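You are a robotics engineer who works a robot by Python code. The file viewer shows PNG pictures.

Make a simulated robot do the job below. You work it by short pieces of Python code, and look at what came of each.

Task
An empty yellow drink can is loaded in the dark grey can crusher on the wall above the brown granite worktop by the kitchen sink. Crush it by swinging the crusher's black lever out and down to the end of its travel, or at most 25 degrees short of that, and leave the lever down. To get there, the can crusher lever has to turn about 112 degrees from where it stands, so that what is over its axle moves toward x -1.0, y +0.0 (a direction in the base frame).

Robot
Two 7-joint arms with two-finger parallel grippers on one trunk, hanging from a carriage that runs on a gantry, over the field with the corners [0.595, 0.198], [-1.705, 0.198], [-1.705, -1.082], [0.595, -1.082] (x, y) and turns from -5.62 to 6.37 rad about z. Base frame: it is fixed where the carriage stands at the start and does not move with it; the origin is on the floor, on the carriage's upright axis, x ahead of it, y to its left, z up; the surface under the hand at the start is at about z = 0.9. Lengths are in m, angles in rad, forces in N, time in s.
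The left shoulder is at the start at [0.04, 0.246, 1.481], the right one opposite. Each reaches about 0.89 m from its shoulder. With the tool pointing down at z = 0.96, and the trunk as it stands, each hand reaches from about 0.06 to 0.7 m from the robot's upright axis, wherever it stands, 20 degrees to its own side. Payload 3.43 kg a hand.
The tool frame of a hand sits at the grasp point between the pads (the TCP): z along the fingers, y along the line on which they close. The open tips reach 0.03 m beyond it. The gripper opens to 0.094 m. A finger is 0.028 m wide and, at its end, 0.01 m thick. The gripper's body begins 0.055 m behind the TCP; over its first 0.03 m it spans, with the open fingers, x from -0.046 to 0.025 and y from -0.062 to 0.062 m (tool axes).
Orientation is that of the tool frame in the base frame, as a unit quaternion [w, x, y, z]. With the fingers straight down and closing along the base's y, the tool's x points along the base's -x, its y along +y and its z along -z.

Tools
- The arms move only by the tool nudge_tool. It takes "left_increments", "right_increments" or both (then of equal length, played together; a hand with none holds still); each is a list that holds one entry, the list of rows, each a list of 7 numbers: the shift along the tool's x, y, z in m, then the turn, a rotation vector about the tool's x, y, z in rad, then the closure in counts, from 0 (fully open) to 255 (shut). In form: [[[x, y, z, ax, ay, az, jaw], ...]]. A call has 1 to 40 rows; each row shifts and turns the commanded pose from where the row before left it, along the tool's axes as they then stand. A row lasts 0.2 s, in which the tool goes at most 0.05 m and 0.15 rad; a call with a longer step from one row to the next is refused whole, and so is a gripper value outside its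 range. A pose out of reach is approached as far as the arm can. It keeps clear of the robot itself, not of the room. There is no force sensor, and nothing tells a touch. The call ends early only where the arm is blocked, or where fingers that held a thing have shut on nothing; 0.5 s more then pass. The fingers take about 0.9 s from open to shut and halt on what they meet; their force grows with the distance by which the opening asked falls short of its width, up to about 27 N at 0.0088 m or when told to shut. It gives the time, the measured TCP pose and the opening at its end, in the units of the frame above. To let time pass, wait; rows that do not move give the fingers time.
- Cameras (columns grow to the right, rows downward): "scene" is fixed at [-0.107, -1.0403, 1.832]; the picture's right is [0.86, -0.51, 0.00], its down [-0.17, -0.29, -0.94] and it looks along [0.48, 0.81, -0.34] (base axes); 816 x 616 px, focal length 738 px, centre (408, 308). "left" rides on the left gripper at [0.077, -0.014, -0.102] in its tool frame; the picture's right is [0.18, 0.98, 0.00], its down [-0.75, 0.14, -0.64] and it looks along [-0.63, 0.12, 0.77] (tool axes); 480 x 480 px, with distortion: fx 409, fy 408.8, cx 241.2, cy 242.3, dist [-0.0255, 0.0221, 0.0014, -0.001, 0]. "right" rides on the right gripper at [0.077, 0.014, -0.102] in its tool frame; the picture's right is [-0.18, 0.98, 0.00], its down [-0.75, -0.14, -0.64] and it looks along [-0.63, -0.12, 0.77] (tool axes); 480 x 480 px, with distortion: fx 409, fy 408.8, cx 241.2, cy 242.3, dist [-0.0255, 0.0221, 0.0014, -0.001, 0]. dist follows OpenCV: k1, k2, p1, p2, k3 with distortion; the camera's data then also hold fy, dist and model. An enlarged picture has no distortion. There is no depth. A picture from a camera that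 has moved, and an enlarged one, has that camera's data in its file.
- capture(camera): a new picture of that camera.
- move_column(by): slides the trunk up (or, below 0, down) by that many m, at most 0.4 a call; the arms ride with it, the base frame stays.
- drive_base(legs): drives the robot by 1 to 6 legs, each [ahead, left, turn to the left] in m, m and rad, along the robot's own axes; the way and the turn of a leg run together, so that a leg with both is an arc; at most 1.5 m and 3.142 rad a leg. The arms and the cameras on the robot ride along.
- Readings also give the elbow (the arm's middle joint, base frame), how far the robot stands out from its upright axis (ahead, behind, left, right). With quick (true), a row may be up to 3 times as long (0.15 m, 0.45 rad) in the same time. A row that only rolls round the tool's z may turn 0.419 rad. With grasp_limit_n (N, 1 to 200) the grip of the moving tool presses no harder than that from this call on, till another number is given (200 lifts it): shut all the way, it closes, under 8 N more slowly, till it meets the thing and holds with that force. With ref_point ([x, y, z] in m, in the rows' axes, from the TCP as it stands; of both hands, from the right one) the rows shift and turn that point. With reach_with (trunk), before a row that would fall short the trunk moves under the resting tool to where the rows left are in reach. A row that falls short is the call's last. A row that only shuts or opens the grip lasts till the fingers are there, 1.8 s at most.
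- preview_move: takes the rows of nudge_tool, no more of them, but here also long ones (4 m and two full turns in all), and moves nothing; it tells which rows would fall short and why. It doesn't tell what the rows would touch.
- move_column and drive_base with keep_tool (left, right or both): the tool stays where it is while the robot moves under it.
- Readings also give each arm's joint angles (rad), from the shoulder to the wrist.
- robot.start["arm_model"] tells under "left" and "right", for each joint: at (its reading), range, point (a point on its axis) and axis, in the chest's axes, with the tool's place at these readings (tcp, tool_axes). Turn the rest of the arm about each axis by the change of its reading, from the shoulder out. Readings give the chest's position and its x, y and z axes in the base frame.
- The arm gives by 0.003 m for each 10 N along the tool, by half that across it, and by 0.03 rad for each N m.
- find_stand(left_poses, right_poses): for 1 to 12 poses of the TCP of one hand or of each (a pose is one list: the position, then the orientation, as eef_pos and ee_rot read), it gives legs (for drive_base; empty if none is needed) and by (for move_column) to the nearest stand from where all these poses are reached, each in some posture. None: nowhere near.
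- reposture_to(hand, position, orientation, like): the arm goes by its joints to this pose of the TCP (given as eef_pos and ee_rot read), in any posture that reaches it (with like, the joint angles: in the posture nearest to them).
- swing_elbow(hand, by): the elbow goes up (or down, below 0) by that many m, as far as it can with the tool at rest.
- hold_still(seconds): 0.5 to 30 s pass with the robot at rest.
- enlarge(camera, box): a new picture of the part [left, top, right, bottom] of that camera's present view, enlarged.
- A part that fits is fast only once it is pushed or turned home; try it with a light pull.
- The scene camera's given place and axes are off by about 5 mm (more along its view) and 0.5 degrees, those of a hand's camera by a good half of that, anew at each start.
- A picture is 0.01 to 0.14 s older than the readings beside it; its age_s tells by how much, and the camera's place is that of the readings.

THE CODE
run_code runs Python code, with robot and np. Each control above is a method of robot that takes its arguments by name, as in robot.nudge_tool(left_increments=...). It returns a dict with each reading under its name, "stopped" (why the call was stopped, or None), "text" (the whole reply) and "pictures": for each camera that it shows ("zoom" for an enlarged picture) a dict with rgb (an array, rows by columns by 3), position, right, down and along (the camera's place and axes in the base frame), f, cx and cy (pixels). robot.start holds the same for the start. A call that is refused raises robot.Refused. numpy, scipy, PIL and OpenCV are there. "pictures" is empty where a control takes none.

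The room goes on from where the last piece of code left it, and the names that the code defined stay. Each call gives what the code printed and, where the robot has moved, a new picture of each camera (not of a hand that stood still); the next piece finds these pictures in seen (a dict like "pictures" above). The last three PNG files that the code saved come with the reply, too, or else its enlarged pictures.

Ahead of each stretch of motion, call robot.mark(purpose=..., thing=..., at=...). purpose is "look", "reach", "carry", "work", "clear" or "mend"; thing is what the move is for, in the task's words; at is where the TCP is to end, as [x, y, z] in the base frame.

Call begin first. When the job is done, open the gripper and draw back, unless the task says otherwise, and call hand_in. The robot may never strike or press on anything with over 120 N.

Request:
begin()

```text
The code runs in /workdir/runs/start0.
t: 0.0
left_eef_pos: [0.4354, 0.1606, 1.0006]
left_ee_rot: [0.0, 0.0, 1.0, 0.001]
left_opening: 0.0939
left_joint angles: [0.04, 0.002, -0.232, 1.747, 0.054, -1.785, 0.18]
left_elbow: [0.0842, 0.2388, 1.1438]
right_eef_pos: [0.5884, -0.2372, 0.9998]
right_ee_rot: [0.0, 0.0, 1.0, 0.0]
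right_opening: 0.094
right_joint angles: [0.489, -0.012, -0.051, 1.152, 0.169, -1.641, -0.12]
right_elbow: [0.226, -0.2378, 1.1987]
trunk travel left (down, up): [-0.634, 0.147]
robot x, y, heading: [-0.0033, -0.0008, 0.001]
stands out: [0.634, 0.094, 0.304, 0.304]
chest position: [-0.0006, -0.0004, 1.48]
chest axes: [[1.0, 0.0, 0.0], [0.0, 1.0, 0.0], [0.0, 0.0, 1.0]]
at 0 s; pictures: scene, right, left
```

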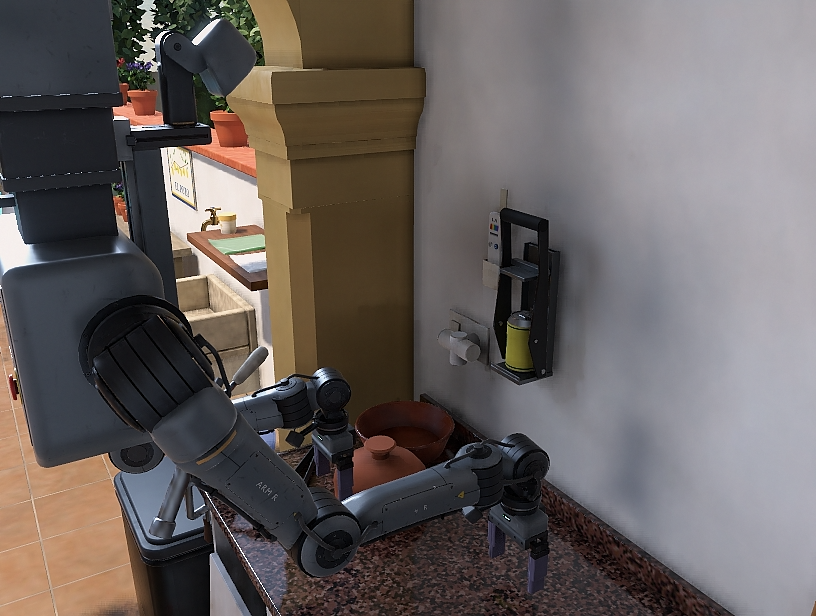

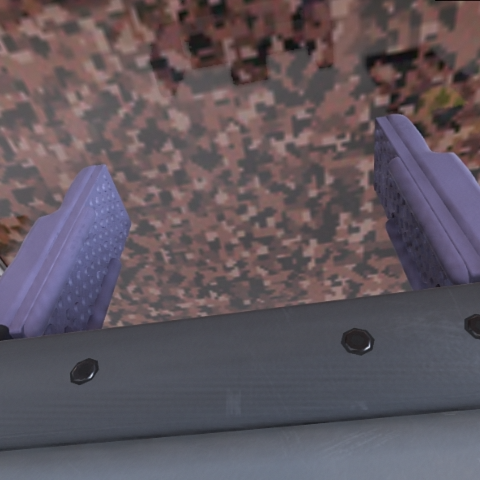

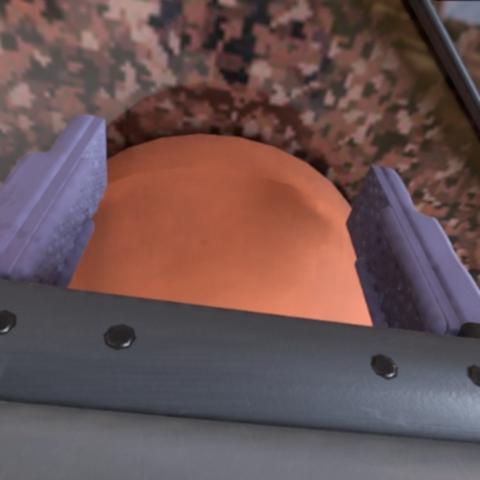

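```python
print(robot.start.keys())
print(robot.start['arm_model'])
for k,v in robot.start['pictures'].items():
    print(k,{a:b for a,b in v.items() if a!='rgb'})
from PIL import Image
z1=robot.enlarge(camera='scene',box=[430,180,630,400])
print({a:b for a,b in z1['pictures']['zoom'].items() if a!='rgb'}, z1['pictures']['zoom']['rgb'].shape)
```

```text
dict_keys(['stopped', 'text', 't', 'left_eef_pos', 'left_ee_rot', 'left_opening', 'left_joint angles', 'left_elbow', 'right_eef_pos', 'right_ee_rot', 'right_opening', 'right_joint angles', 'right_elbow', 'trunk travel left (down, up)', 'robot x, y, heading', 'stands out', 'chest position', 'chest axes', 'pictures', 'arm_model'])
{'left': {'at': [0.04014, 0.00227, -0.23265, 1.74707, 0.05341, -1.78582, 0.18012], 'range': [[-1.15192, 2.96706], [-0.40143, 2.56563], [-2.56563, 2.56563], [0.03491, 2.51327], [-1.46608, 1.46608], [-2.00713, 2.00713], [-3.00197, 3.00197]], 'point': [[0.04, 0.1732, 0.0], [0.04, 0.2462, 0.0], [0.0441, 0.2464, -0.1015], [0.084, 0.2397, -0.3373], [0.3595, 0.1742, -0.3075], [0.4346, 0.1605, -0.2909], [0.4346, 0.1605, -0.3459]], 'axis': [[0.0, -1.0, 0.0], [0.9992, 0.0, 0.0401], [-0.0401, -0.0022, 0.9992], [-0.2302, -0.9731, -0.0114], [-0.2099, 0.0382, 0.977], [-0.1791, -0.9838, 0.0], [0.0, 0.0, 1.0]], 'slides': [False, False, False, False, False, False, False], 'tcp': [0.4346, 0.1605, -0.4809], 'tool_axes': [[-1.0, 0.0, 0.0], [0.0, 1.0, 0.0], [0.0, 0.0, -1.0]]}, 'right': {'at': [0.48799, -0.01292, -0.04974, 1.15157, 0.17, -1.64061, -0.11973], 'range': [[-1.15192, 2.96706], [-0.40143, 2.56563], [-2.56563, 2.56563], [0.03491, 2.51327], [-1.46608, 1.46608], [-2.00713, 2.00713], [-3.00197, 3.00197]], 'point': [[0.04, -0.1732, 0.0], [0.04, -0.2462, 0.0], [0.0876, -0.2449, -0.0898], [0.2264, -0.2402, -0.2846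], [0.5106, -0.2261, -0.2963], [0.588, -0.2354, -0.2908], [0.588, -0.2354, -0.3458]], 'axis': [[0.0, -1.0, 0.0], [-0.8833, 0.0, -0.4688], [0.4688, 0.0129, -0.8832], [0.05, -0.9987, 0.0119], [0.0693, -0.0084, -0.9976], [-0.1192, -0.9929, 0.0001], [-0.0001, -0.0001, -1.0]], 'slides': [False, False, False, False, False, False, False], 'tcp': [0.588, -0.2355, -0.4808], 'tool_axes': [[-1.0, -0.0001, 0.0001], [-0.0001, 1.0, -0.0001], [-0.0001, -0.0001, -1.0]]}}
scene {'position': array([-0.107 , -1.0403,  1.832 ]), 'right': array([ 0.8588, -0.5123,  0.    ]), 'down': array([-0.1749, -0.2931, -0.9399]), 'along': array([ 0.4815,  0.8072, -0.3413]), 'f': 738.2, 'cx': 408.0, 'cy': 308.0, 'age_s': 0.109}
right {'position': array([ 0.5102, -0.2205,  1.1018]), 'right': array([1.845e-01, 9.828e-01, 3.000e-04]), 'down': array([ 0.7537, -0.1417,  0.6418]), 'along': array([ 0.6308, -0.1182, -0.7668]), 'f': 409.0, 'cx': 241.2, 'cy': 242.3, 'fy': 408.8, 'dist': array([-0.0255,  0.0221,  0.0014, -0.001 ,  0.    ]), 'model': 'radial', 'age_s': 0.126}
left {'position': array([0.3564, 0.1472, 1.1013]), 'right': array([-1.852e-01,  9.827e-01, -3.000e-04]), 'down': array([0.7533, 0.1421, 0.6421]), 'along': array([ 0.6311,  0.1187, -0.7666]), 'f': 409.0, 'cx': 241.2, 'cy': 242.3, 'fy': 408.8, 'dist': array([-0.0255,  0.0221,  0.0014, -0.001 ,  0.    ]), 'model': 'radial', 'age_s': 0.14}
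{'position': array([-0.107 , -1.0403,  1.832 ]), 'right': array([ 0.8588, -0.5123,  0.    ]), 'down': array([-0.1749, -0.2931, -0.9399]), 'along': array([ 0.4815,  0.8072, -0.3413]), 'f': 2066.9, 'cx': 66.4, 'cy': 358.4, 'age_s': 0.109} (616, 816, 3)
at 0 s; pictures: 002_zoom.png
```

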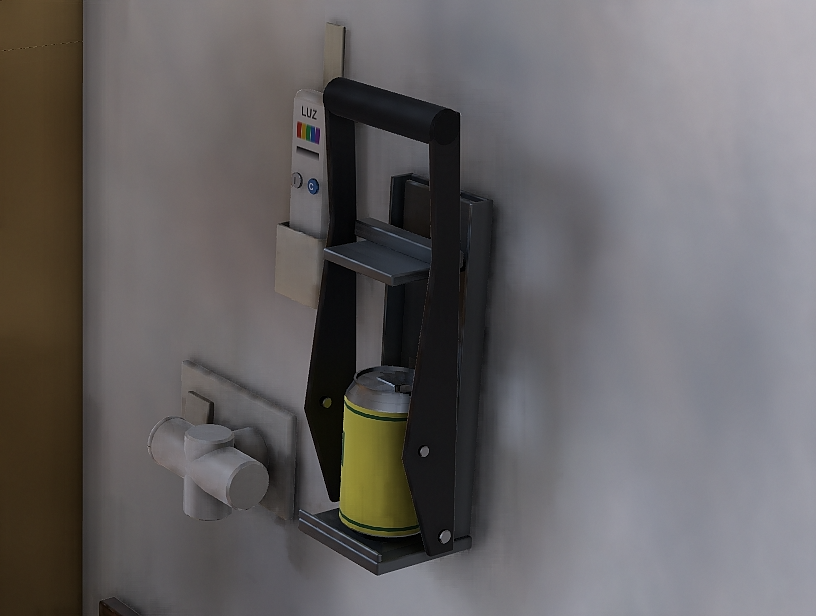

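```python
z2=robot.enlarge(camera='scene',box=[470,195,580,295])
z3=robot.enlarge(camera='scene',box=[470,295,580,395])
z4=robot.enlarge(camera='scene',box=[340,370,816,616])
for z in (z2,z3,z4): print({a:b for a,b in z['pictures']['zoom'].items() if a in('f','cx','cy')})
```

```text
{'f': 4547.2, 'cx': -312.7, 'cy': 696.1}
{'f': 4547.2, 'cx': -312.7, 'cy': 80.1}
{'f': 1265.4, 'cx': 116.6, 'cy': 88.0}
at 0 s; pictures: 003_zoom.png, 004_zoom.png, 005_zoom.png
```

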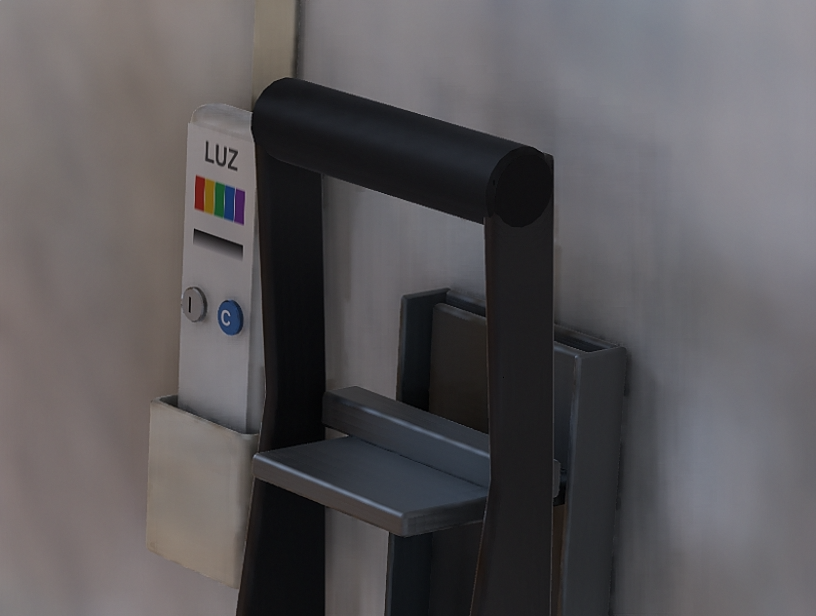

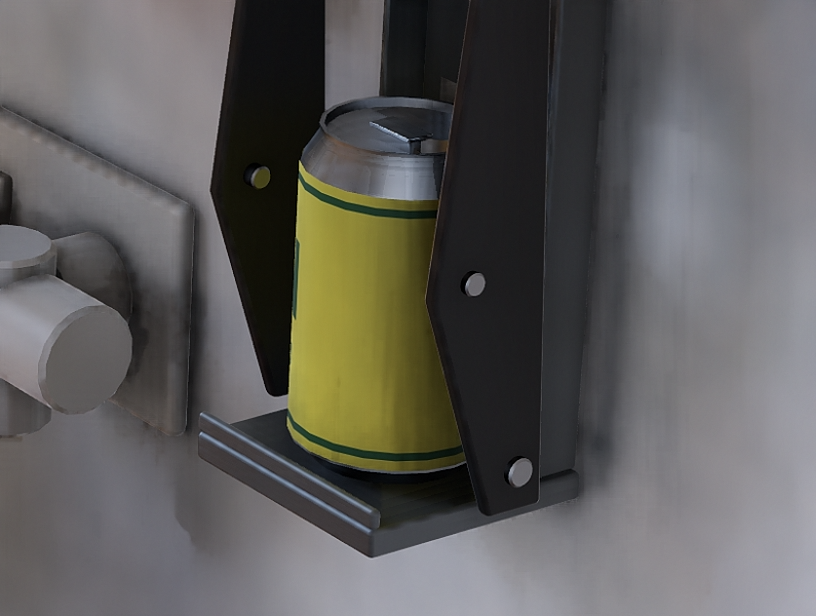

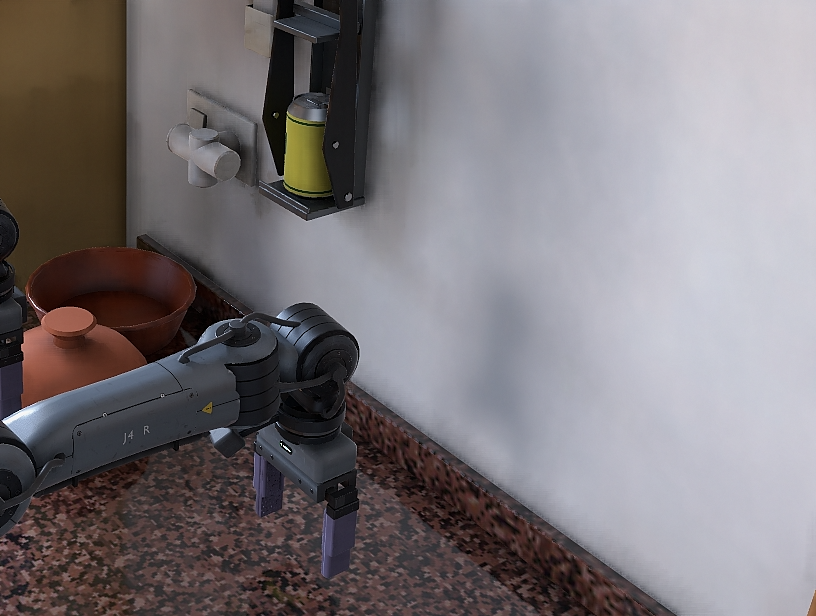

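```python
def ray(P,u,v):
    if 'dist' in P:
        import cv2
        K=np.array([[P['f'],0,P['cx']],[0,P['fy'],P['cy']],[0,0,1]])
        a,b=cv2.undistortPoints(np.array([[[u,v]]],float),K,np.array(P['dist']))[0,0]
    else:
        a,b=(u-P['cx'])/P['f'],(v-P['cy'])/P['f']
    d=np.array(P['along'])+a*np.array(P['right'])+b*np.array(P['down'])
    return np.array(P['position']),d/np.linalg.norm(d)
def hit(P,u,v,ax,val):
    o,d=ray(P,u,v); return o+d*(val-o[ax])/d[ax]
def proj(P,X):
    d=np.array(X)-P['position']; a,b,c=d@P['right'],d@P['down'],d@P['along']
    if 'dist' in P:
        import cv2
        K=np.array([[P['f'],0,P['cx']],[0,P['fy'],P['cy']],[0,0,1]])
        return cv2.projectPoints(np.array([[a,b,c]]),np.zeros(3),np.zeros(3),K,np.array(P['dist']))[0][0,0]
    return np.array([P['cx']+P['f']*a/c,P['cy']+P['f']*b/c])
np.set_printoptions(precision=4,suppress=True)
Z1,Z2,Z3,Z4=[z['pictures']['zoom'] for z in (z1,z2,z3,z4)]
S=robot.start['pictures']['scene']
print('backsplash bottom',hit(Z4,400,460,2,.9),hit(Z4,580,600,2,.9), 'top', hit(Z4,670,612,2,.95),hit(Z4,140,234,2,.95))
print('right tcp',proj(Z4,robot.start['right_eef_pos']),proj(Z4,np.array(robot.start['right_eef_pos'])+[0,-.052,-.03]),proj(Z4,np.array(robot.start['right_eef_pos'])+[0,.052,-.03]))
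for xw in (0.70,0.74,0.78,0.82):
    c=hit(Z3,578,497,0,xw) # base rear near corner
    f=hit(Z3,372,558,1,c[1])
    f2=hit(Z3,198,457,0,f[0])
    print(xw,c,f,f2)
    ax=hit(Z3,518,472,1,c[1]-.01); h=hit(Z2,520,186,1,c[1]-.01)
    h2=hit(Z2,283,117,0,h[0])
    print('   axle',ax,'handle',h,h2, 'can w', 190/4547*((c-S['position'])@S['along']))
```

```text
backsplash bottom [ 0.8323 -0.1254  0.9   ] [ 0.8297 -0.3932  0.9   ] top [ 0.8404 -0.4828  0.95  ] [0.8288 0.4578 0.95  ]
right tcp [302.1281 512.5911] [334.1808 567.9916] [269.2353 508.2139]
0.7 [ 0.7    -0.1743  1.2876] [ 0.6267 -0.1743  1.287 ] [ 0.6267 -0.0958  1.2862]
   axle [ 0.6681 -0.1843  1.3069] handle [ 0.6482 -0.1843  1.5615] [ 0.6482 -0.0877  1.5605] can w 0.053208731747361016
0.74 [ 0.74   -0.1314  1.2606] [ 0.663  -0.1314  1.26  ] [ 0.663  -0.049   1.2591]
   axle [ 0.707  -0.1414  1.2805] handle [ 0.686  -0.1414  1.5479] [ 0.686  -0.0399  1.5468] can w 0.055846091437440876
0.78 [ 0.78   -0.0885  1.2336] [ 0.6994 -0.0885  1.233 ] [ 0.6994 -0.0022  1.232 ]
   axle [ 0.7458 -0.0985  1.2542] handle [ 0.7239 -0.0985  1.5343] [0.7239 0.0078 1.5332] can w 0.058483451127520736
0.82 [ 0.82   -0.0456  1.2067] [ 0.7358 -0.0456  1.206 ] [0.7358 0.0446 1.205 ]
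   axle [ 0.7847 -0.0556  1.2279] handle [ 0.7618 -0.0556  1.5208] [0.7618 0.0556 1.5196] can w 0.061120810817600575
at 0 s; pictures: none, as the robot has not moved
```

```python
z5=robot.enlarge(camera='scene',box=[540,470,740,616])
z6=robot.enlarge(camera='scene',box=[290,360,510,520])
Z5,Z6=z5['pictures']['zoom'],z6['pictures']['zoom']
```

```text
at 0 s; pictures: 006_zoom.png, 007_zoom.png
```

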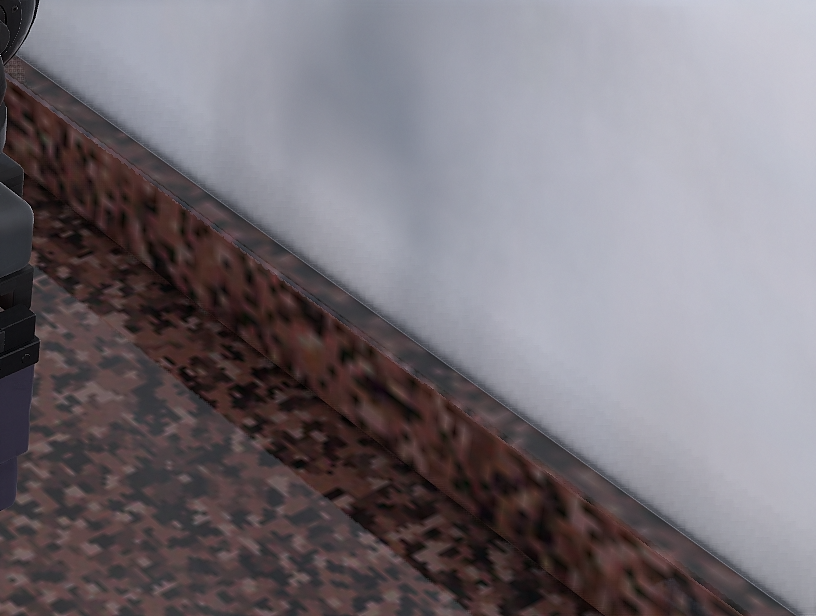

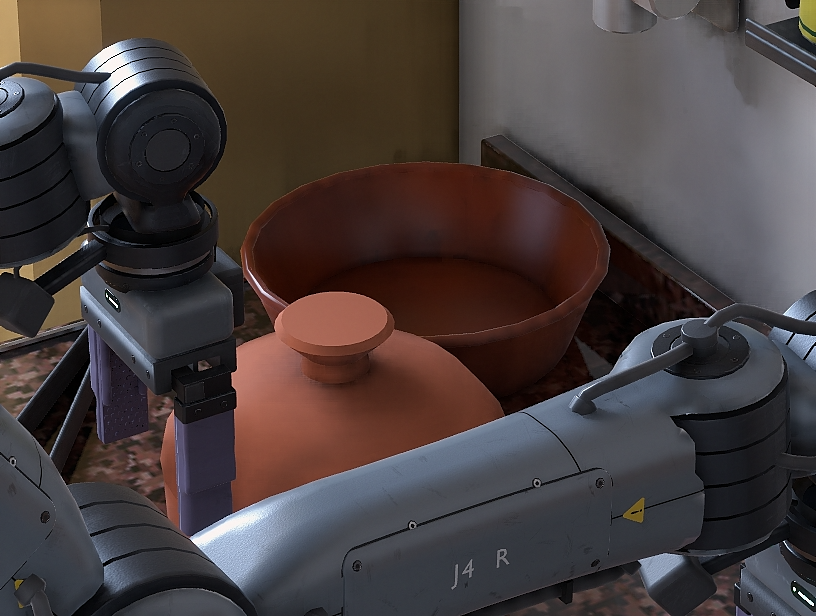

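```python
print('splash bottom',hit(Z5,130,255,2,.9),hit(Z5,598,612,2,.9))
xs=hit(Z5,598,612,2,.9)[0]
t=hit(Z5,722,612,0,xs); print('splash top front',t,'back',hit(Z5,780,612,2,t[2]))
for xw in (0.84,0.85,0.86):
    c=hit(Z3,578,497,0,xw); f=hit(Z3,372,558,1,c[1]); f2=hit(Z3,198,457,0,f[0])
    print(xw,c,f,f2)
    yc=(f[1]+f2[1])/2
    for w in (0.05,0.055,0.06):
        print('  w',w,'axle',hit(Z3,520,473,1,yc-w-.003),'handle',hit(Z2,520,186,1,yc-w),hit(Z2,283,117,1,yc+w),'pin',hit(Z3,475,284,1,yc-w-.003),hit(Z3,260,177,1,yc+w-.008))
for z in (0.98,1.0,1.02,1.04): print('knob',hit(Z6,335,320,2,z),'bowl',hit(Z6,425,250,2,z))
from scipy.spatial.transform import Rotation as R, Slerp
M=robot.start['arm_model']['left']
def fk(q,M=M):
    T=np.eye(4); pts=[];axs=[]
    for i in range(7):
        p=np.array(M['point'][i]);a=np.array(M['axis'][i]);a=a/np.linalg.norm(a)
        pts.append(T[:3,:3]@p+T[:3,3]);axs.append(T[:3,:3]@a)
        Ri=R.from_rotvec(a*(q[i]-M['at'][i])).as_matrix()
        Ti=np.eye(4);Ti[:3,:3]=Ri;Ti[:3,3]=p-Ri@p
        T=T@Ti
    return T[:3,:3]@np.array(M['tcp'])+T[:3,3],T[:3,:3]@np.array(M['tool_axes']).T,np.array(pts),np.array(axs)
def toolR(phi,s):
    z=np.array([np.cos(phi),0,-np.sin(phi)]);x=np.array([0,s,0.]);return np.c_[x,np.cross(z,x),z]
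def quat(Rm):
    q=R.from_matrix(Rm).as_quat();return [q[3],q[0],q[1],q[2]]
def mat(q): return R.from_quat([q[1],q[2],q[3],q[0]]).as_matrix()
A=np.array([0.815,0.035,1.208]);L=0.303
for s in (1,-1):
    poses=[list(A+L*np.array([-np.sin(a),0,np.cos(a)]))+quat(toolR(np.radians(55),s)) for a in np.radians([4,30,60,90,116])]
    print(s,robot.find_stand(left_poses=[[float(v) for v in p] for p in poses])['text'])
```

```text
splash bottom [ 0.824 -0.13   0.9  ] [ 0.8258 -0.4141  0.9   ]
splash top front [ 0.8258 -0.4685  0.9429] back [ 0.8459 -0.4805  0.9429]
0.84 [ 0.84   -0.0241  1.1932] [ 0.7539 -0.0241  1.1925] [0.7539 0.068  1.1915]
  w 0.05 axle [ 0.8078 -0.031   1.2122] handle [ 0.7861 -0.028   1.5121] [0.7747 0.072  1.515 ] pin [ 0.7837 -0.031   1.2833] [0.7716 0.064  1.2902]
  w 0.055 axle [ 0.8033 -0.036   1.2153] handle [ 0.7817 -0.033   1.5136] [0.7787 0.077  1.5135] pin [ 0.7792 -0.036   1.286 ] [0.7756 0.069  1.2877]
  w 0.06 axle [ 0.7987 -0.041   1.2184] handle [ 0.7772 -0.038   1.5152] [0.7827 0.082  1.5121] pin [ 0.7748 -0.041   1.2887] [0.7796 0.074  1.2853]
0.85 [ 0.85   -0.0134  1.1864] [ 0.763  -0.0134  1.1857] [0.763  0.0797 1.1847]
  w 0.05 axle [ 0.818  -0.0198  1.2054] handle [ 0.796  -0.0168  1.5085] [0.7836 0.0832 1.5118] pin [ 0.7936 -0.0198  1.2772] [0.7805 0.0752 1.2847]
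  w 0.055 axle [ 0.8134 -0.0248  1.2084] handle [ 0.7915 -0.0218  1.5101] [0.7876 0.0882 1.5103] pin [ 0.7891 -0.0248  1.2799] [0.7845 0.0802 1.2822]
  w 0.06 axle [ 0.8089 -0.0298  1.2115] handle [ 0.7871 -0.0268  1.5117] [0.7915 0.0932 1.5089] pin [ 0.7847 -0.0298  1.2826] [0.7885 0.0852 1.2798]
0.86 [ 0.86   -0.0027  1.1797] [ 0.7721 -0.0027  1.179 ] [0.7721 0.0915 1.1779]
  w 0.05 axle [ 0.8281 -0.0086  1.1985] handle [ 0.8059 -0.0056  1.505 ] [0.7925 0.0944 1.5086] pin [ 0.8035 -0.0086  1.2711] [0.7894 0.0864 1.2792]
  w 0.055 axle [ 0.8236 -0.0136  1.2015] handle [ 0.8014 -0.0106  1.5066] [0.7965 0.0994 1.5071] pin [ 0.799  -0.0136  1.2738] [0.7934 0.0914 1.2767]
  w 0.06 axle [ 0.8191 -0.0186  1.2046] handle [ 0.797  -0.0156  1.5081] [0.8004 0.1044 1.5057] pin [ 0.7946 -0.0186  1.2766] [0.7974 0.0964 1.2743]
knob [0.5853 0.2418 0.98  ] bowl [0.6762 0.2885 0.98  ]
knob [0.5691 0.2117 1.    ] bowl [0.6578 0.2573 1.    ]
knob [0.5528 0.1816 1.02  ] bowl [0.6394 0.2261 1.02  ]
knob [0.5366 0.1515 1.04  ] bowl [0.6211 0.1949 1.04  ]
1 legs: [[0.15, -0.075, 0.0]]
by: 0.0
-1 legs: [[0.15, -0.075, 0.0]]
by: 0.0
at 0 s; pictures: scene
```

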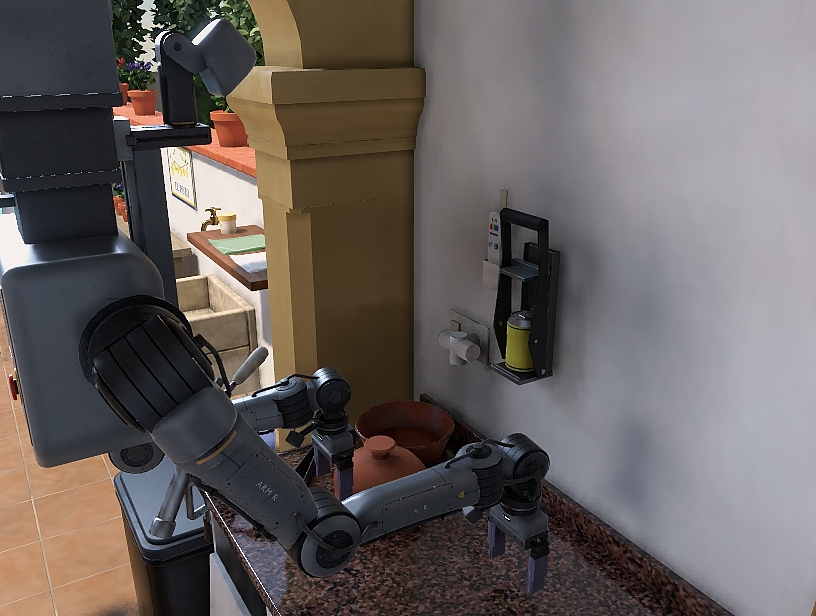

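```python
z7=robot.enlarge(camera='scene',box=[100,320,380,560])
```

```text
at 0 s; pictures: 011_zoom.png
```

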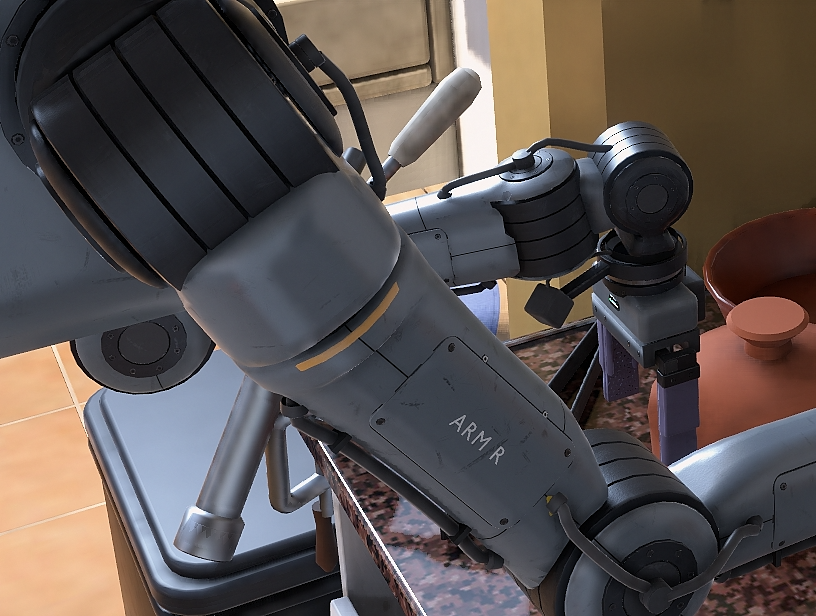

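```python
Z7=z7['pictures']['zoom']
print('edge',hit(Z7,322,447,2,.9),hit(Z7,425,612,2,.9),'far edge',hit(Z7,520,343,2,.9),hit(Z7,590,322,2,.9))
for y in (-0.3,-0.1,0.1,0.2,0.3,0.4):
    print(y,'handle tip',hit(Z7,470,80,1,y),'rod',hit(Z7,380,178,1,y),'tube top',hit(Z7,352,158,1,y),'tube bot',hit(Z7,205,550,1,y),'clamp',hit(Z7,322,490,1,y))
print('dark rods',hit(Z7,555,390,2,.91),hit(Z7,600,335,2,.91),hit(Z7,575,415,2,.91))
print('elbow',proj(Z7,robot.start['left_elbow']))
z8=robot.enlarge(camera='scene',box=[190,335,290,415])
z9=robot.enlarge(camera='scene',box=[135,450,255,550])
z10=robot.enlarge(camera='scene',box=[260,420,360,500])
```

```text
edge [0.2201 0.3668 0.9   ] [0.2239 0.117  0.9   ] far edge [0.4279 0.4384 0.9   ] [0.4995 0.4399 0.9   ]
-0.3 handle tip [ 0.1458 -0.3     1.5023] rod [ 0.1022 -0.3     1.4657] tube top [ 0.0909 -0.3     1.478 ] tube bot [ 0.01   -0.3     1.3078] clamp [ 0.063  -0.3     1.3197]
-0.1 handle tip [ 0.2141 -0.1     1.4133] rod [ 0.1587 -0.1     1.3667] tube top [ 0.1444 -0.1     1.3824] tube bot [ 0.0416 -0.1     1.1661] clamp [ 0.109  -0.1     1.1813]
0.1 handle tip [0.2825 0.1    1.3242] rod [0.2153 0.1    1.2677] tube top [0.1979 0.1    1.2868] tube bot [0.0732 0.1    1.0245] clamp [0.1549 0.1    1.0428]
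0.2 handle tip [0.3166 0.2    1.2797] rod [0.2435 0.2    1.2183] tube top [0.2246 0.2    1.239 ] tube bot [0.089  0.2    0.9537] clamp [0.1778 0.2    0.9736]
0.3 handle tip [0.3508 0.3    1.2352] rod [0.2718 0.3    1.1688] tube top [0.2514 0.3    1.1912] tube bot [0.1048 0.3    0.8829] clamp [0.2008 0.3    0.9044]
0.4 handle tip [0.3849 0.4    1.1906] rod [0.3    0.4    1.1193] tube top [0.2781 0.4    1.1434] tube bot [0.1206 0.4    0.8121] clamp [0.2238 0.4    0.8352]
dark rods [0.4191 0.3324 0.91  ] [0.4914 0.3976 0.91  ] [0.4185 0.287  0.91  ]
elbow [154.7613 301.5989]
at 0 s; pictures: 012_zoom.png, 013_zoom.png, 014_zoom.png
```

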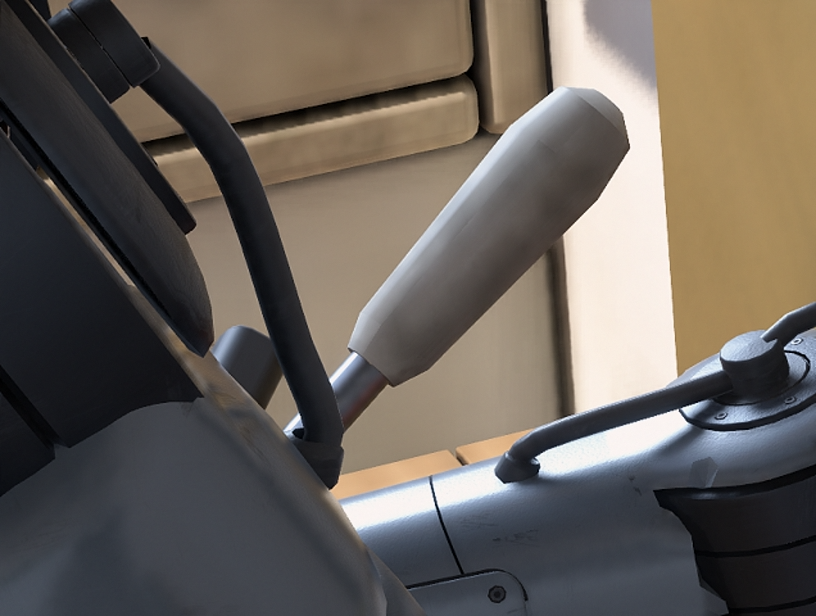

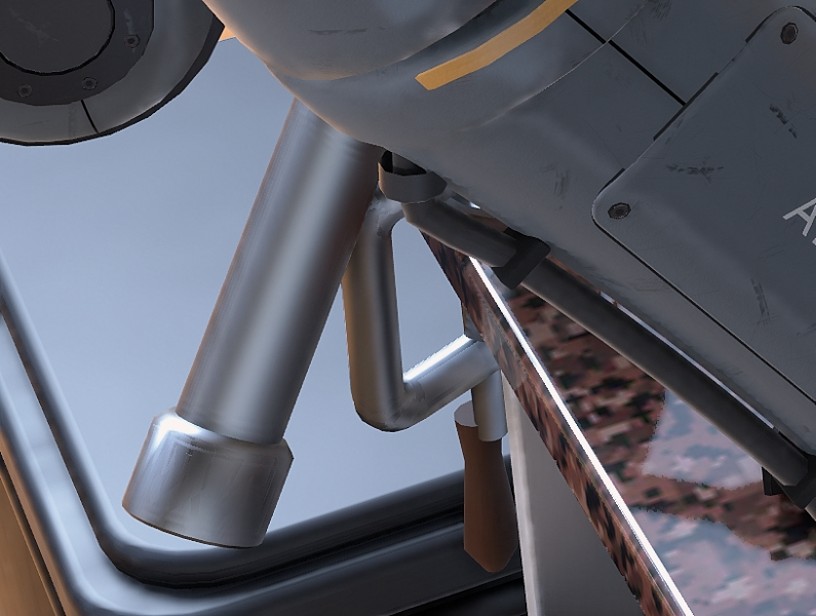

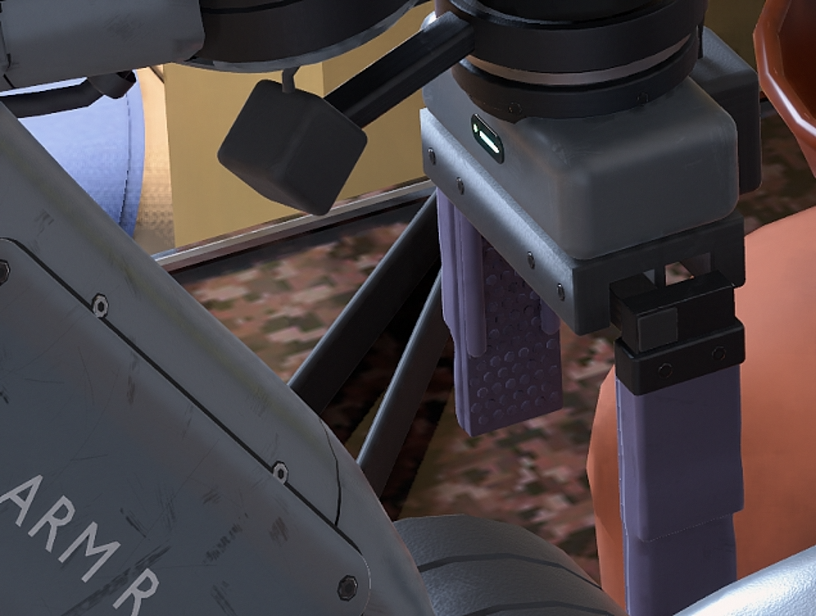

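```python
def rows_from(p0,R0,poses,jaws):
    rows=[];p,Rm=np.array(p0),R0
    for (p1,R1),j in zip(poses,jaws):
        rows.append([float(v) for v in np.r_[Rm.T@(p1-p),R.from_matrix(Rm.T@R1).as_rotvec()]]+[int(round(j))])
        p,Rm=p1,R1
    return rows
def prof(n,ramp=3):
    w=np.array([min(1,(i+.7)/ramp,(n-i-.3)/ramp) for i in range(n)]);return np.cumsum(w)/w.sum()
def jaw(w): return 255*(1-w/0.094)
p0=np.array(robot.start['left_eef_pos']);R0=mat(robot.start['left_ee_rot'])
H=np.array([0.786,0.029,1.511]);A=np.array([0.808,0.029,1.212])
phi=np.radians(48);Rg=toolR(phi,1)
drv=np.array([0.14,-0.09,0])
p1=H-0.09*Rg[:,2]-drv
sl=Slerp([0,1],R.from_matrix([R0,Rg]))
cp=p0+np.array([0.02,-0.03,0.3])
ss=prof(18)
poses=[((1-s)**2*p0+2*s*(1-s)*cp+s*s*p1,sl(min(1,s**1.2)).as_matrix()) for s in ss]
rows1=rows_from(p0,R0,poses,[jaw(0.056)*s for s in ss])
print(np.abs(np.linalg.norm(np.array(rows1)[:,:3],axis=1)).max(),np.linalg.norm(np.array(rows1)[:,3:6],axis=1).max(),p1)
print(robot.preview_move(left_increments=[rows1])['text'])
def jac(q):
    p,Rm,pts,axs=fk(q);return np.vstack([np.cross(axs,p-pts).T,axs.T])
def ik(q,pt,Rt):
    q=np.array(q,float)
    for _ in range(200):
        p,Rm,_,_=fk(q);e=np.r_[pt-p,R.from_matrix(Rt@Rm.T).as_rotvec()]
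        if np.linalg.norm(e)<1e-5:break
        J=jac(q);q+=0.5*J.T@np.linalg.solve(J@J.T+1e-5*np.eye(6),e)
    return q,np.linalg.norm(e)
q=np.array(M['at']);ch=np.array([0,0,1.48])
for i,(p,Rm) in enumerate(poses):
    q,e=ik(q,p-ch,Rm)
    if i%3==2:print(p,q,fk(q)[2][3]+ch)
ch=ch+drv
for a in np.radians([4,20,40,60,80,100,116]):
    p=A+0.3*np.array([-np.sin(a),0,np.cos(a)]);q,e=ik(q,p-ch,Rg)
    F=30*np.array([-np.cos(a),0,-np.sin(a)])
    print(round(np.degrees(a)),q,round(e,4),'elbow',fk(q)[2][3]+ch,'tau',np.round(jac(q)[:3].T@F,1))
```

```text
0.039398843799667585 0.12835825604548004 [0.5858 0.119  1.5779]
left hand would fall short: row 3, 4, 5, 6, 7, 8, 9, 10, 11, 12, 13, 14, 15, 16, 17, 18 (row 3: the arm would meet the robot's body; short by 0.031 m and 0.07 rad; another posture of the arm reaches the last pose; with reach_with the robot looks for a place from which the rows are in reach)
[0.4412 0.1542 1.0666] [ 0.0974  0.0294 -0.2853  1.8823  0.0131 -1.9376  0.164 ] [0.1028 0.2473 1.1456]
[0.4579 0.144  1.1816] [ 0.2633  0.0248 -0.3379  2.0329 -0.0867 -2.1599  0.0364] [0.1567 0.2442 1.1604]
[0.483  0.1352 1.2949] [ 0.49   -0.0391 -0.3355  2.0755 -0.1809 -2.313  -0.2074] [0.2252 0.2226 1.1956]
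[0.5165 0.1278 1.4065] [ 0.7441 -0.1279 -0.2739  2.0185 -0.2597 -2.3608 -0.5339] [0.289  0.1945 1.254 ]
[0.5583 0.1218 1.5164] [ 1.0066 -0.2178 -0.1501  1.8663 -0.3269 -2.2963 -0.9025] [0.3352 0.1684 1.3298]
[0.5858 0.119  1.5779] [ 1.1621 -0.2622 -0.0522  1.7329 -0.3624 -2.218  -1.1176] [0.3523 0.1568 1.3788]
4 [ 1.0631 -0.1938 -0.0788  1.6167 -0.3905 -1.9938 -1.0729] 0.0 elbow [0.4852 0.0885 1.3459] tau [-0.3 -3.2 -2.   4.2 -0.  -3.9 -0. ]
20 [ 0.9026 -0.247  -0.1073  1.9367 -0.4011 -2.1744 -1.084 ] 0.0 elbow [0.4565 0.0701 1.3014] tau [-5.  -2.  -1.9  2.6  0.4 -4.7  0. ]
40 [ 0.646  -0.2622 -0.2026  2.2774 -0.424  -2.2884 -1.0567] 0.0 elbow [0.4004 0.0623 1.2385] tau [-9.3  0.2 -1.3  0.2  0.7 -5.   0. ]
60 [ 0.3044 -0.1669 -0.322   2.5203 -0.4803 -2.2079 -0.9409] 0.0 elbow [0.3079 0.0901 1.1718] tau [-11.3   2.6  -0.9  -3.8   0.6  -4.4   0. ]
80 [-0.0098  0.0908 -0.3899  2.5845 -0.612  -1.9177 -0.637 ] 0.0 elbow [0.2056 0.175  1.1413] tau [-10.9   3.8  -1.6  -9.3  -0.3  -2.7  -0. ]
100 [ 0.0432  0.474  -0.5715  2.4238 -0.8832 -1.6331  0.0352] 0.0 elbow [0.2196 0.2957 1.1722] tau [ -8.2   3.8  -3.3 -11.1  -1.1   0.1   0. ]
116 [ 0.7787  0.7135 -1.4191  2.1784 -0.9932 -1.3981  0.8706] 0.0 elbow [0.3775 0.3545 1.2866] tau [-4.4  3.6 -3.8 -9.  -0.6  1.2  0. ]
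at 0 s; pictures: scene
```

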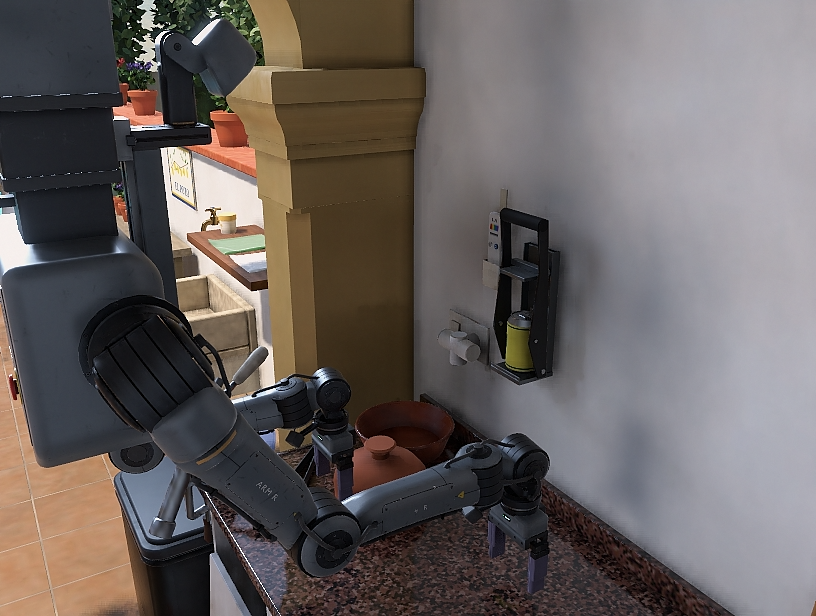

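```python
def rise(phi,stand=0.11,n=18,s=1,pw=1.0,cpo=(0.06,-0.03,0.3)):
    Rg=toolR(np.radians(phi),s);p1=H-stand*Rg[:,2]
    sl=Slerp([0,1],R.from_matrix([R0,Rg]));cp=p0+np.array(cpo);ss=prof(n)
    return [((1-s)**2*p0+2*s*(1-s)*cp+s*s*p1,sl(min(1,max(0,1-max(0,1-s)**pw))).as_matrix()) for s in ss],ss
def arc(ph0,ph1,n=18,a0=4,a1=116):
    return [(A+0.3*np.array([-np.sin(a),0,np.cos(a)]),toolR(np.radians(ph0+(ph1-ph0)*u**2),1)) for u in np.linspace(0,1,n+1)[1:] for a in [np.radians(a0+(a1-a0)*u)]]
for ph0,ph1 in ((20,20),(25,25),(30,30),(25,45),(35,35)):
    ps,ss=rise(ph0,pw=1.5,n=20)
    Rg=ps[-1][1]
    al=ps+[(H-0.05*Rg[:,2],Rg),(H,Rg)]+arc(ph0,ph1,16)
    rows=rows_from(p0,R0,al,[0]*len(al))
    print(ph0,ph1,np.linalg.norm(np.array(rows)[:,3:6],axis=1).max(),robot.preview_move(left_increments=[rows])['text'])
    q=np.array(M['at']);ch=np.array([0,0,1.48])
    for i,(p,Rm) in enumerate(al):
        q,e=ik(q,p-ch,Rm)
        if i%4==1 and ph0==ph1 and ph0 in (25,35):print('  ',i,p,q,fk(q)[2][3]+ch)
```

```text
20 20 0.15348738165082956 left hand would fall short: row 5, 6, 7, 8, 9, 10, 11, 12, 13, 14, 15, 16, 17, 18, 19, 20, 21, 22, 23, 24, 25, 26, 27, 28, 29, 30, 31 (row 5: the arm would meet the robot's body; short by 0.035 m and 0.157 rad; another posture of the arm reaches the last pose; with reach_with the robot looks for a place from which the rows are in reach)
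25 25 0.1500772021070714 left hand would fall short: row 5, 6, 7, 8, 9, 10, 11, 12, 13, 14, 15, 16, 17, 18, 19, 20, 21, 22, 23, 24, 25, 26, 27, 28, 29, 30, 31, 32 (row 5: the arm would meet the robot's body; short by 0.035 m and 0.14 rad; another posture of the arm reaches the last pose; with reach_with the robot looks for a place from which the rows are in reach)
   1 [0.4412 0.1577 1.0281] [ 0.0665  0.0631 -0.3112  1.8173  0.0199 -1.8193  0.1953] [0.0922 0.258  1.144 ]
   5 [0.4774 0.1392 1.1595] [ 0.2828  0.2303 -0.5442  2.0354 -0.1753 -1.9325  0.1559] [0.1588 0.3077 1.1672]
   9 [0.5281 0.1127 1.2898] [ 0.5387  0.2144 -0.588   2.0874 -0.3499 -1.9375 -0.0793] [0.2341 0.3013 1.206 ]
   13 [0.5927 0.0787 1.4156] [ 0.7938  0.1043 -0.5196  1.9615 -0.4679 -1.8133 -0.3803] [0.3004 0.266  1.262 ]
   17 [0.669  0.0382 1.5338] [ 1.1078 -0.0127 -0.4593  1.6238 -0.5305 -1.6246 -0.5681] [0.3554 0.228  1.3539]
   21 [0.786 0.029 1.511] [ 1.3239  0.0201 -0.6535  1.1101 -0.3934 -1.2246 -0.5562] [0.3749 0.2339 1.4212]
   25 [0.649  0.029  1.4664] [ 0.9911  0.0948 -0.6026  1.7499 -0.4861 -1.5791 -0.4757] [0.3377 0.2606 1.3159]
   29 [0.5482 0.029  1.362 ] [ 0.8232  0.3215 -0.8704  2.0942 -0.4604 -1.6616 -0.1999] [0.295  0.3305 1.2711]
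   33 [0.5082 0.029  1.2225] [ 1.1322  0.5009 -1.567   2.0726 -0.4806 -1.5718  0.4772] [0.3227 0.3814 1.3475]
   37 [0.5384 0.029  1.0805] [ 1.3759  0.2352 -2.2076  1.7084 -0.2927 -1.3695  0.9048] [0.3654 0.3007 1.3968]
30 30 0.14684422012212398 left hand would fall short: row 4, 5, 6, 7, 8, 9, 10, 11, 12, 13, 14, 15, 16, 17, 18, 19, 20, 21, 22, 23, 24, 25, 26, 27, 28, 29, 30, 31, 32, 33 (row 4: the arm would meet the robot's body; short by 0.024 m and 0.105 rad; another posture of the arm reaches the last pose; with reach_with the robot looks for a place from which the rows are in reach)
25 45 0.1500772021070714 left hand would fall short: row 5, 6, 7, 8, 9, 10, 11, 12, 13, 14, 15, 16, 17, 18, 19, 20, 21, 22, 23, 24, 25, 26, 27, 28, 29, 30, 31, 32, 33, 34 (row 5: the arm would meet the robot's body; short by 0.035 m and 0.14 rad; another posture of the arm reaches the last pose; with reach_with the robot looks for a place from which the rows are in reach)
35 35 0.1438016771124277 left hand would fall short: row 4, 5, 6, 7, 8, 9, 10, 11, 12, 13, 14, 15, 16, 17, 18, 19, 20, 21, 22, 23, 24, 25, 26, 27, 28, 29, 30, 31, 32, 33, 34 (row 4: the arm would meet the robot's body; short by 0.024 m and 0.087 rad; another posture of the arm reaches the last pose; with reach_with the robot looks for a place from which the rows are in reach)
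   1 [0.4412 0.1577 1.0281] [ 0.0666  0.0511 -0.297   1.8134  0.0178 -1.8255  0.1796] [0.0924 0.2543 1.1439]
   5 [0.4781 0.1392 1.1607] [ 0.2649  0.1584 -0.4678  2.0179 -0.1713 -1.9647  0.0567] [0.1551 0.2857 1.1623]
   9 [0.5305 0.1127 1.294 ] [ 0.5195  0.0928 -0.4741  2.047  -0.3242 -2.0058 -0.2447] [0.2323 0.2633 1.1998]
   13 [0.5978 0.0787 1.4244] [ 0.8092 -0.0469 -0.3893  1.8781 -0.4223 -1.9277 -0.5732] [0.3045 0.2184 1.2678]
   17 [0.6778 0.0382 1.5489] [ 1.1771 -0.1541 -0.31    1.4713 -0.4639 -1.7541 -0.7621] [0.3592 0.1847 1.3797]
   21 [0.786 0.029 1.511] [ 1.3529 -0.1053 -0.4481  0.9693 -0.3718 -1.3537 -0.7538] [0.3736 0.1971 1.435 ]
   25 [0.649  0.029  1.4664] [ 0.9658 -0.0779 -0.4279  1.6711 -0.4627 -1.7247 -0.6835] [0.3331 0.2068 1.3119]
   29 [0.5482 0.029  1.362 ] [ 0.6678  0.0937 -0.62    2.0497 -0.4722 -1.7801 -0.4877] [0.2699 0.2597 1.2296]
   33 [0.5082 0.029  1.2225] [ 0.7374  0.4377 -1.0925  2.0693 -0.483  -1.583   0.0528] [0.2649 0.3646 1.2538]
   37 [0.5384 0.029  1.0805] [ 1.1323  0.4126 -1.8297  1.7372 -0.2349 -1.2891  0.4632] [0.3286 0.3543 1.3358]
at 0 s; pictures: scene
```

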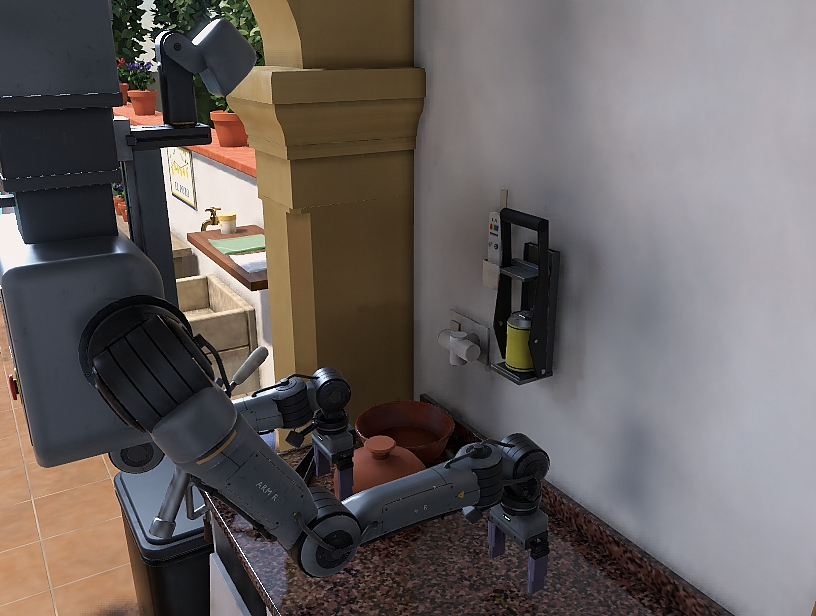

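```python
def ori(phi,roll):
    # roll 0: camera underneath; roll 1: camera on +y
    return toolR(phi,1)@R.from_rotvec([0,0,-(1-roll)*np.pi/2]).as_matrix()
print(ori(np.pi/2,0))
def rise(phi,stand=0.11,n=20,pw=2.2,cpo=(0.08,-0.04,0.3)):
    Rg=toolR(np.radians(phi),1);p1=H-stand*Rg[:,2]
    cp=p0+np.array(cpo);ss=prof(n)
    return [((1-s)**2*p0+2*s*(1-s)*cp+s*s*p1,ori(np.radians(phi+(90-phi)*max(0,1-s)**pw),min(1,s**1.3))) for s in ss],ss
for ph0,ph1 in ((15,15),(20,20),(25,25),(30,30),(25,45)):
    ps,ss=rise(ph0)
    Rg=ps[-1][1]
    al=ps+[(H-0.05*Rg[:,2],Rg),(H,Rg)]+arc(ph0,ph1,16)
    rows=rows_from(p0,R0,al,[0]*len(al))
    pv=robot.preview_move(left_increments=[rows])
    print(ph0,ph1,np.linalg.norm(np.array(rows)[:,3:6],axis=1).max(),pv['text'])
    q=np.array(M['at']);ch=np.array([0,0,1.48])
    for i,(p,Rm) in enumerate(al):
        q,e=ik(q,p-ch,Rm)
        if i%2==1 and ph0==ph1==25:print('  ',i,p,q,fk(q)[2][3]+ch)
print(pv.keys())
```

```text
[[-1.  0.  0.]
 [ 0.  1.  0.]
 [-0.  0. -1.]]
15 15 0.1541624075227671 every row is in reach
20 20 0.1456512529723472 every row is in reach
25 25 0.13725345351904672 every row is in reach
   1 [0.4429 0.1568 1.0281] [ 0.0269  0.0319 -0.2652  1.8475  0.0457 -1.7575  0.1933] [0.0793 0.2488 1.1421]
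   3 [0.4624 0.1469 1.0927] [ 0.0398  0.118  -0.3462  2.0211  0.0107 -1.6884  0.2149] [0.0828 0.2755 1.1438]
   5 [0.4853 0.1352 1.1595] [ 0.1276  0.2158 -0.4337  2.1289 -0.0411 -1.6425  0.2358] [0.1106 0.3058 1.1526]
   7 [0.5105 0.1221 1.2252] [ 0.2703  0.281  -0.5066  2.1743 -0.1078 -1.6284  0.2265] [0.1544 0.3255 1.1696]
   9 [0.5381 0.1077 1.2898] [ 0.4324  0.2859 -0.5457  2.1654 -0.1846 -1.6344  0.1553] [0.2024 0.3261 1.1919]
   11 [0.5682 0.0919 1.3533] [ 0.5935  0.2374 -0.5489  2.1058 -0.2657 -1.6452  0.023 ] [0.2484 0.31   1.2188]
   13 [0.6006 0.0747 1.4156] [ 0.7546  0.1583 -0.5273  1.9963 -0.3507 -1.6495 -0.1458] [0.2905 0.284  1.253 ]
   15 [0.6355 0.0562 1.4767] [ 0.9252  0.07   -0.494   1.8339 -0.4394 -1.6397 -0.3255] [0.3273 0.2551 1.298 ]
   17 [0.6708 0.0373 1.5338] [ 1.1071 -0.0076 -0.4635  1.623  -0.5231 -1.6079 -0.4917] [0.3554 0.2296 1.3535]
   19 [0.6863 0.029  1.5575] [ 1.1925 -0.036  -0.455   1.514  -0.5556 -1.5838 -0.559 ] [0.3645 0.2202 1.3812]
   21 [0.786 0.029 1.511] [ 1.3303  0.0243 -0.6605  1.1071 -0.4141 -1.2204 -0.531 ] [0.3753 0.2352 1.4232]
   23 [0.7153 0.029  1.4973] [ 1.1577  0.0633 -0.5985  1.4652 -0.4926 -1.4323 -0.484 ] [0.3611 0.25   1.3675]
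   25 [0.649  0.029  1.4664] [ 0.9924  0.0919 -0.5956  1.7473 -0.5187 -1.5794 -0.4504] [0.338  0.2598 1.3164]
   27 [0.5922 0.029  1.4204] [ 0.8639  0.1709 -0.6792  1.9598 -0.5091 -1.6538 -0.3672] [0.3122 0.2844 1.2795]
   29 [0.5482 0.029  1.362 ] [ 0.8169  0.3134 -0.8561  2.0926 -0.4959 -1.6633 -0.1799] [0.2943 0.3281 1.2693]
   31 [0.5196 0.029  1.2947] [ 0.9081  0.4605 -1.1511  2.1313 -0.5043 -1.6298  0.1296] [0.2971 0.3711 1.2955]
   33 [0.5082 0.029  1.2225] [ 1.1251  0.4982 -1.5535  2.0709 -0.5153 -1.5729  0.5   ] [0.3223 0.3806 1.3458]
   35 [0.5146 0.029  1.1496] [ 1.3196  0.3903 -1.942   1.9246 -0.4486 -1.4879  0.7894] [0.3514 0.3481 1.3884]
   37 [0.5384 0.029  1.0805] [ 1.3796  0.2302 -2.208   1.707  -0.3204 -1.3681  0.9335] [0.3659 0.299  1.398 ]
30 30 0.1289911506210592 every row is in reach
25 45 0.13725345351904672 every row is in reach
dict_keys(['stopped', 'text', 'every row is in reach', 'pictures'])
at 0 s; pictures: scene
```

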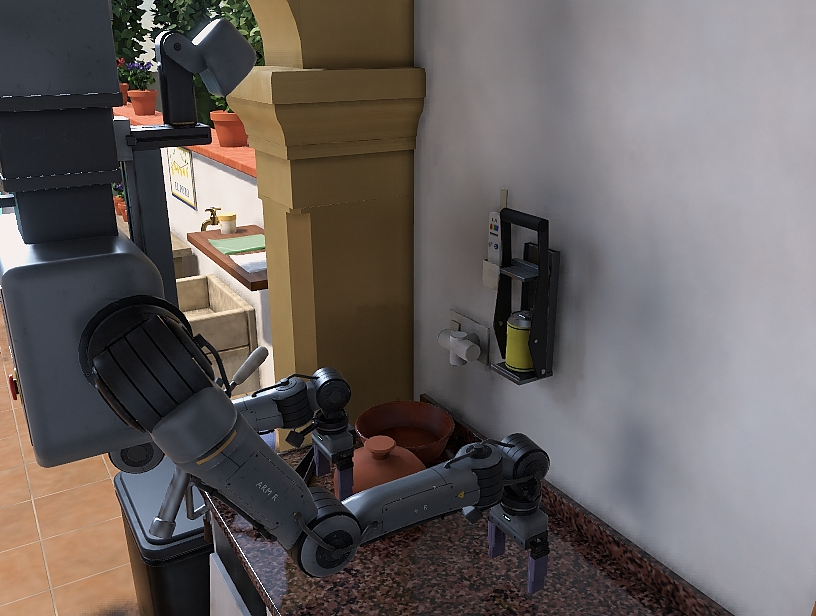

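```python
PH=28
ps,ss=rise(PH,n=19)
rows=rows_from(p0,R0,ps,[jaw(0.058)*s for s in ss])
print(np.linalg.norm(np.array(rows)[:,3:6],axis=1).max(),np.linalg.norm(np.array(rows)[:,:3],axis=1).max())
pv=robot.preview_move(left_increments=[rows]);print(pv['text'])
assert 'every row' in pv['text']
robot.mark(purpose='reach',thing="can crusher's black lever",at=[float(v) for v in ps[-1][0]])
r=robot.nudge_tool(left_increments=[rows]);print(r['text']);print(ps[-1][0],quat(ps[-1][1]))
cmd=ps[-1]
```

```text
0.13977361063564475 0.03940956084677367
every row is in reach
t: 4.2
left_eef_pos: [0.6877, 0.0297, 1.5627]
left_ee_rot: [0.365, 0.607, 0.606, 0.361]
left_opening: 0.0589
left_joint angles: [1.201, -0.087, -0.394, 1.477, -0.527, -1.628, -0.642]
left_elbow: [0.3647, 0.2051, 1.3848]
right_eef_pos: [0.5884, -0.2372, 0.9998]
right_ee_rot: [0.0, 0.0, 1.0, 0.0]
right_opening: 0.094
right_joint angles: [0.487, -0.012, -0.051, 1.152, 0.169, -1.641, -0.119]
right_elbow: [0.226, -0.2378, 1.1987]
left joints allow a turn about the tool's z of: [3.142, -5.236]
trunk travel left (down, up): [-0.634, 0.147]
robot x, y, heading: [-0.0033, -0.0008, 0.001]
stands out: [0.733, 0.094, 0.308, 0.304]
chest position: [-0.0006, -0.0004, 1.48]
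chest axes: [[1.0, 0.0, 0.0001], [0.0, 1.0, 0.0], [-0.0001, 0.0, 1.0]]
[0.6889 0.029  1.5626] [np.float64(0.3641869153381644), np.float64(0.6061088109378321), np.float64(0.6061088109378321), np.float64(0.3641869153381644)]
at 4 s; pictures: scene, left
```

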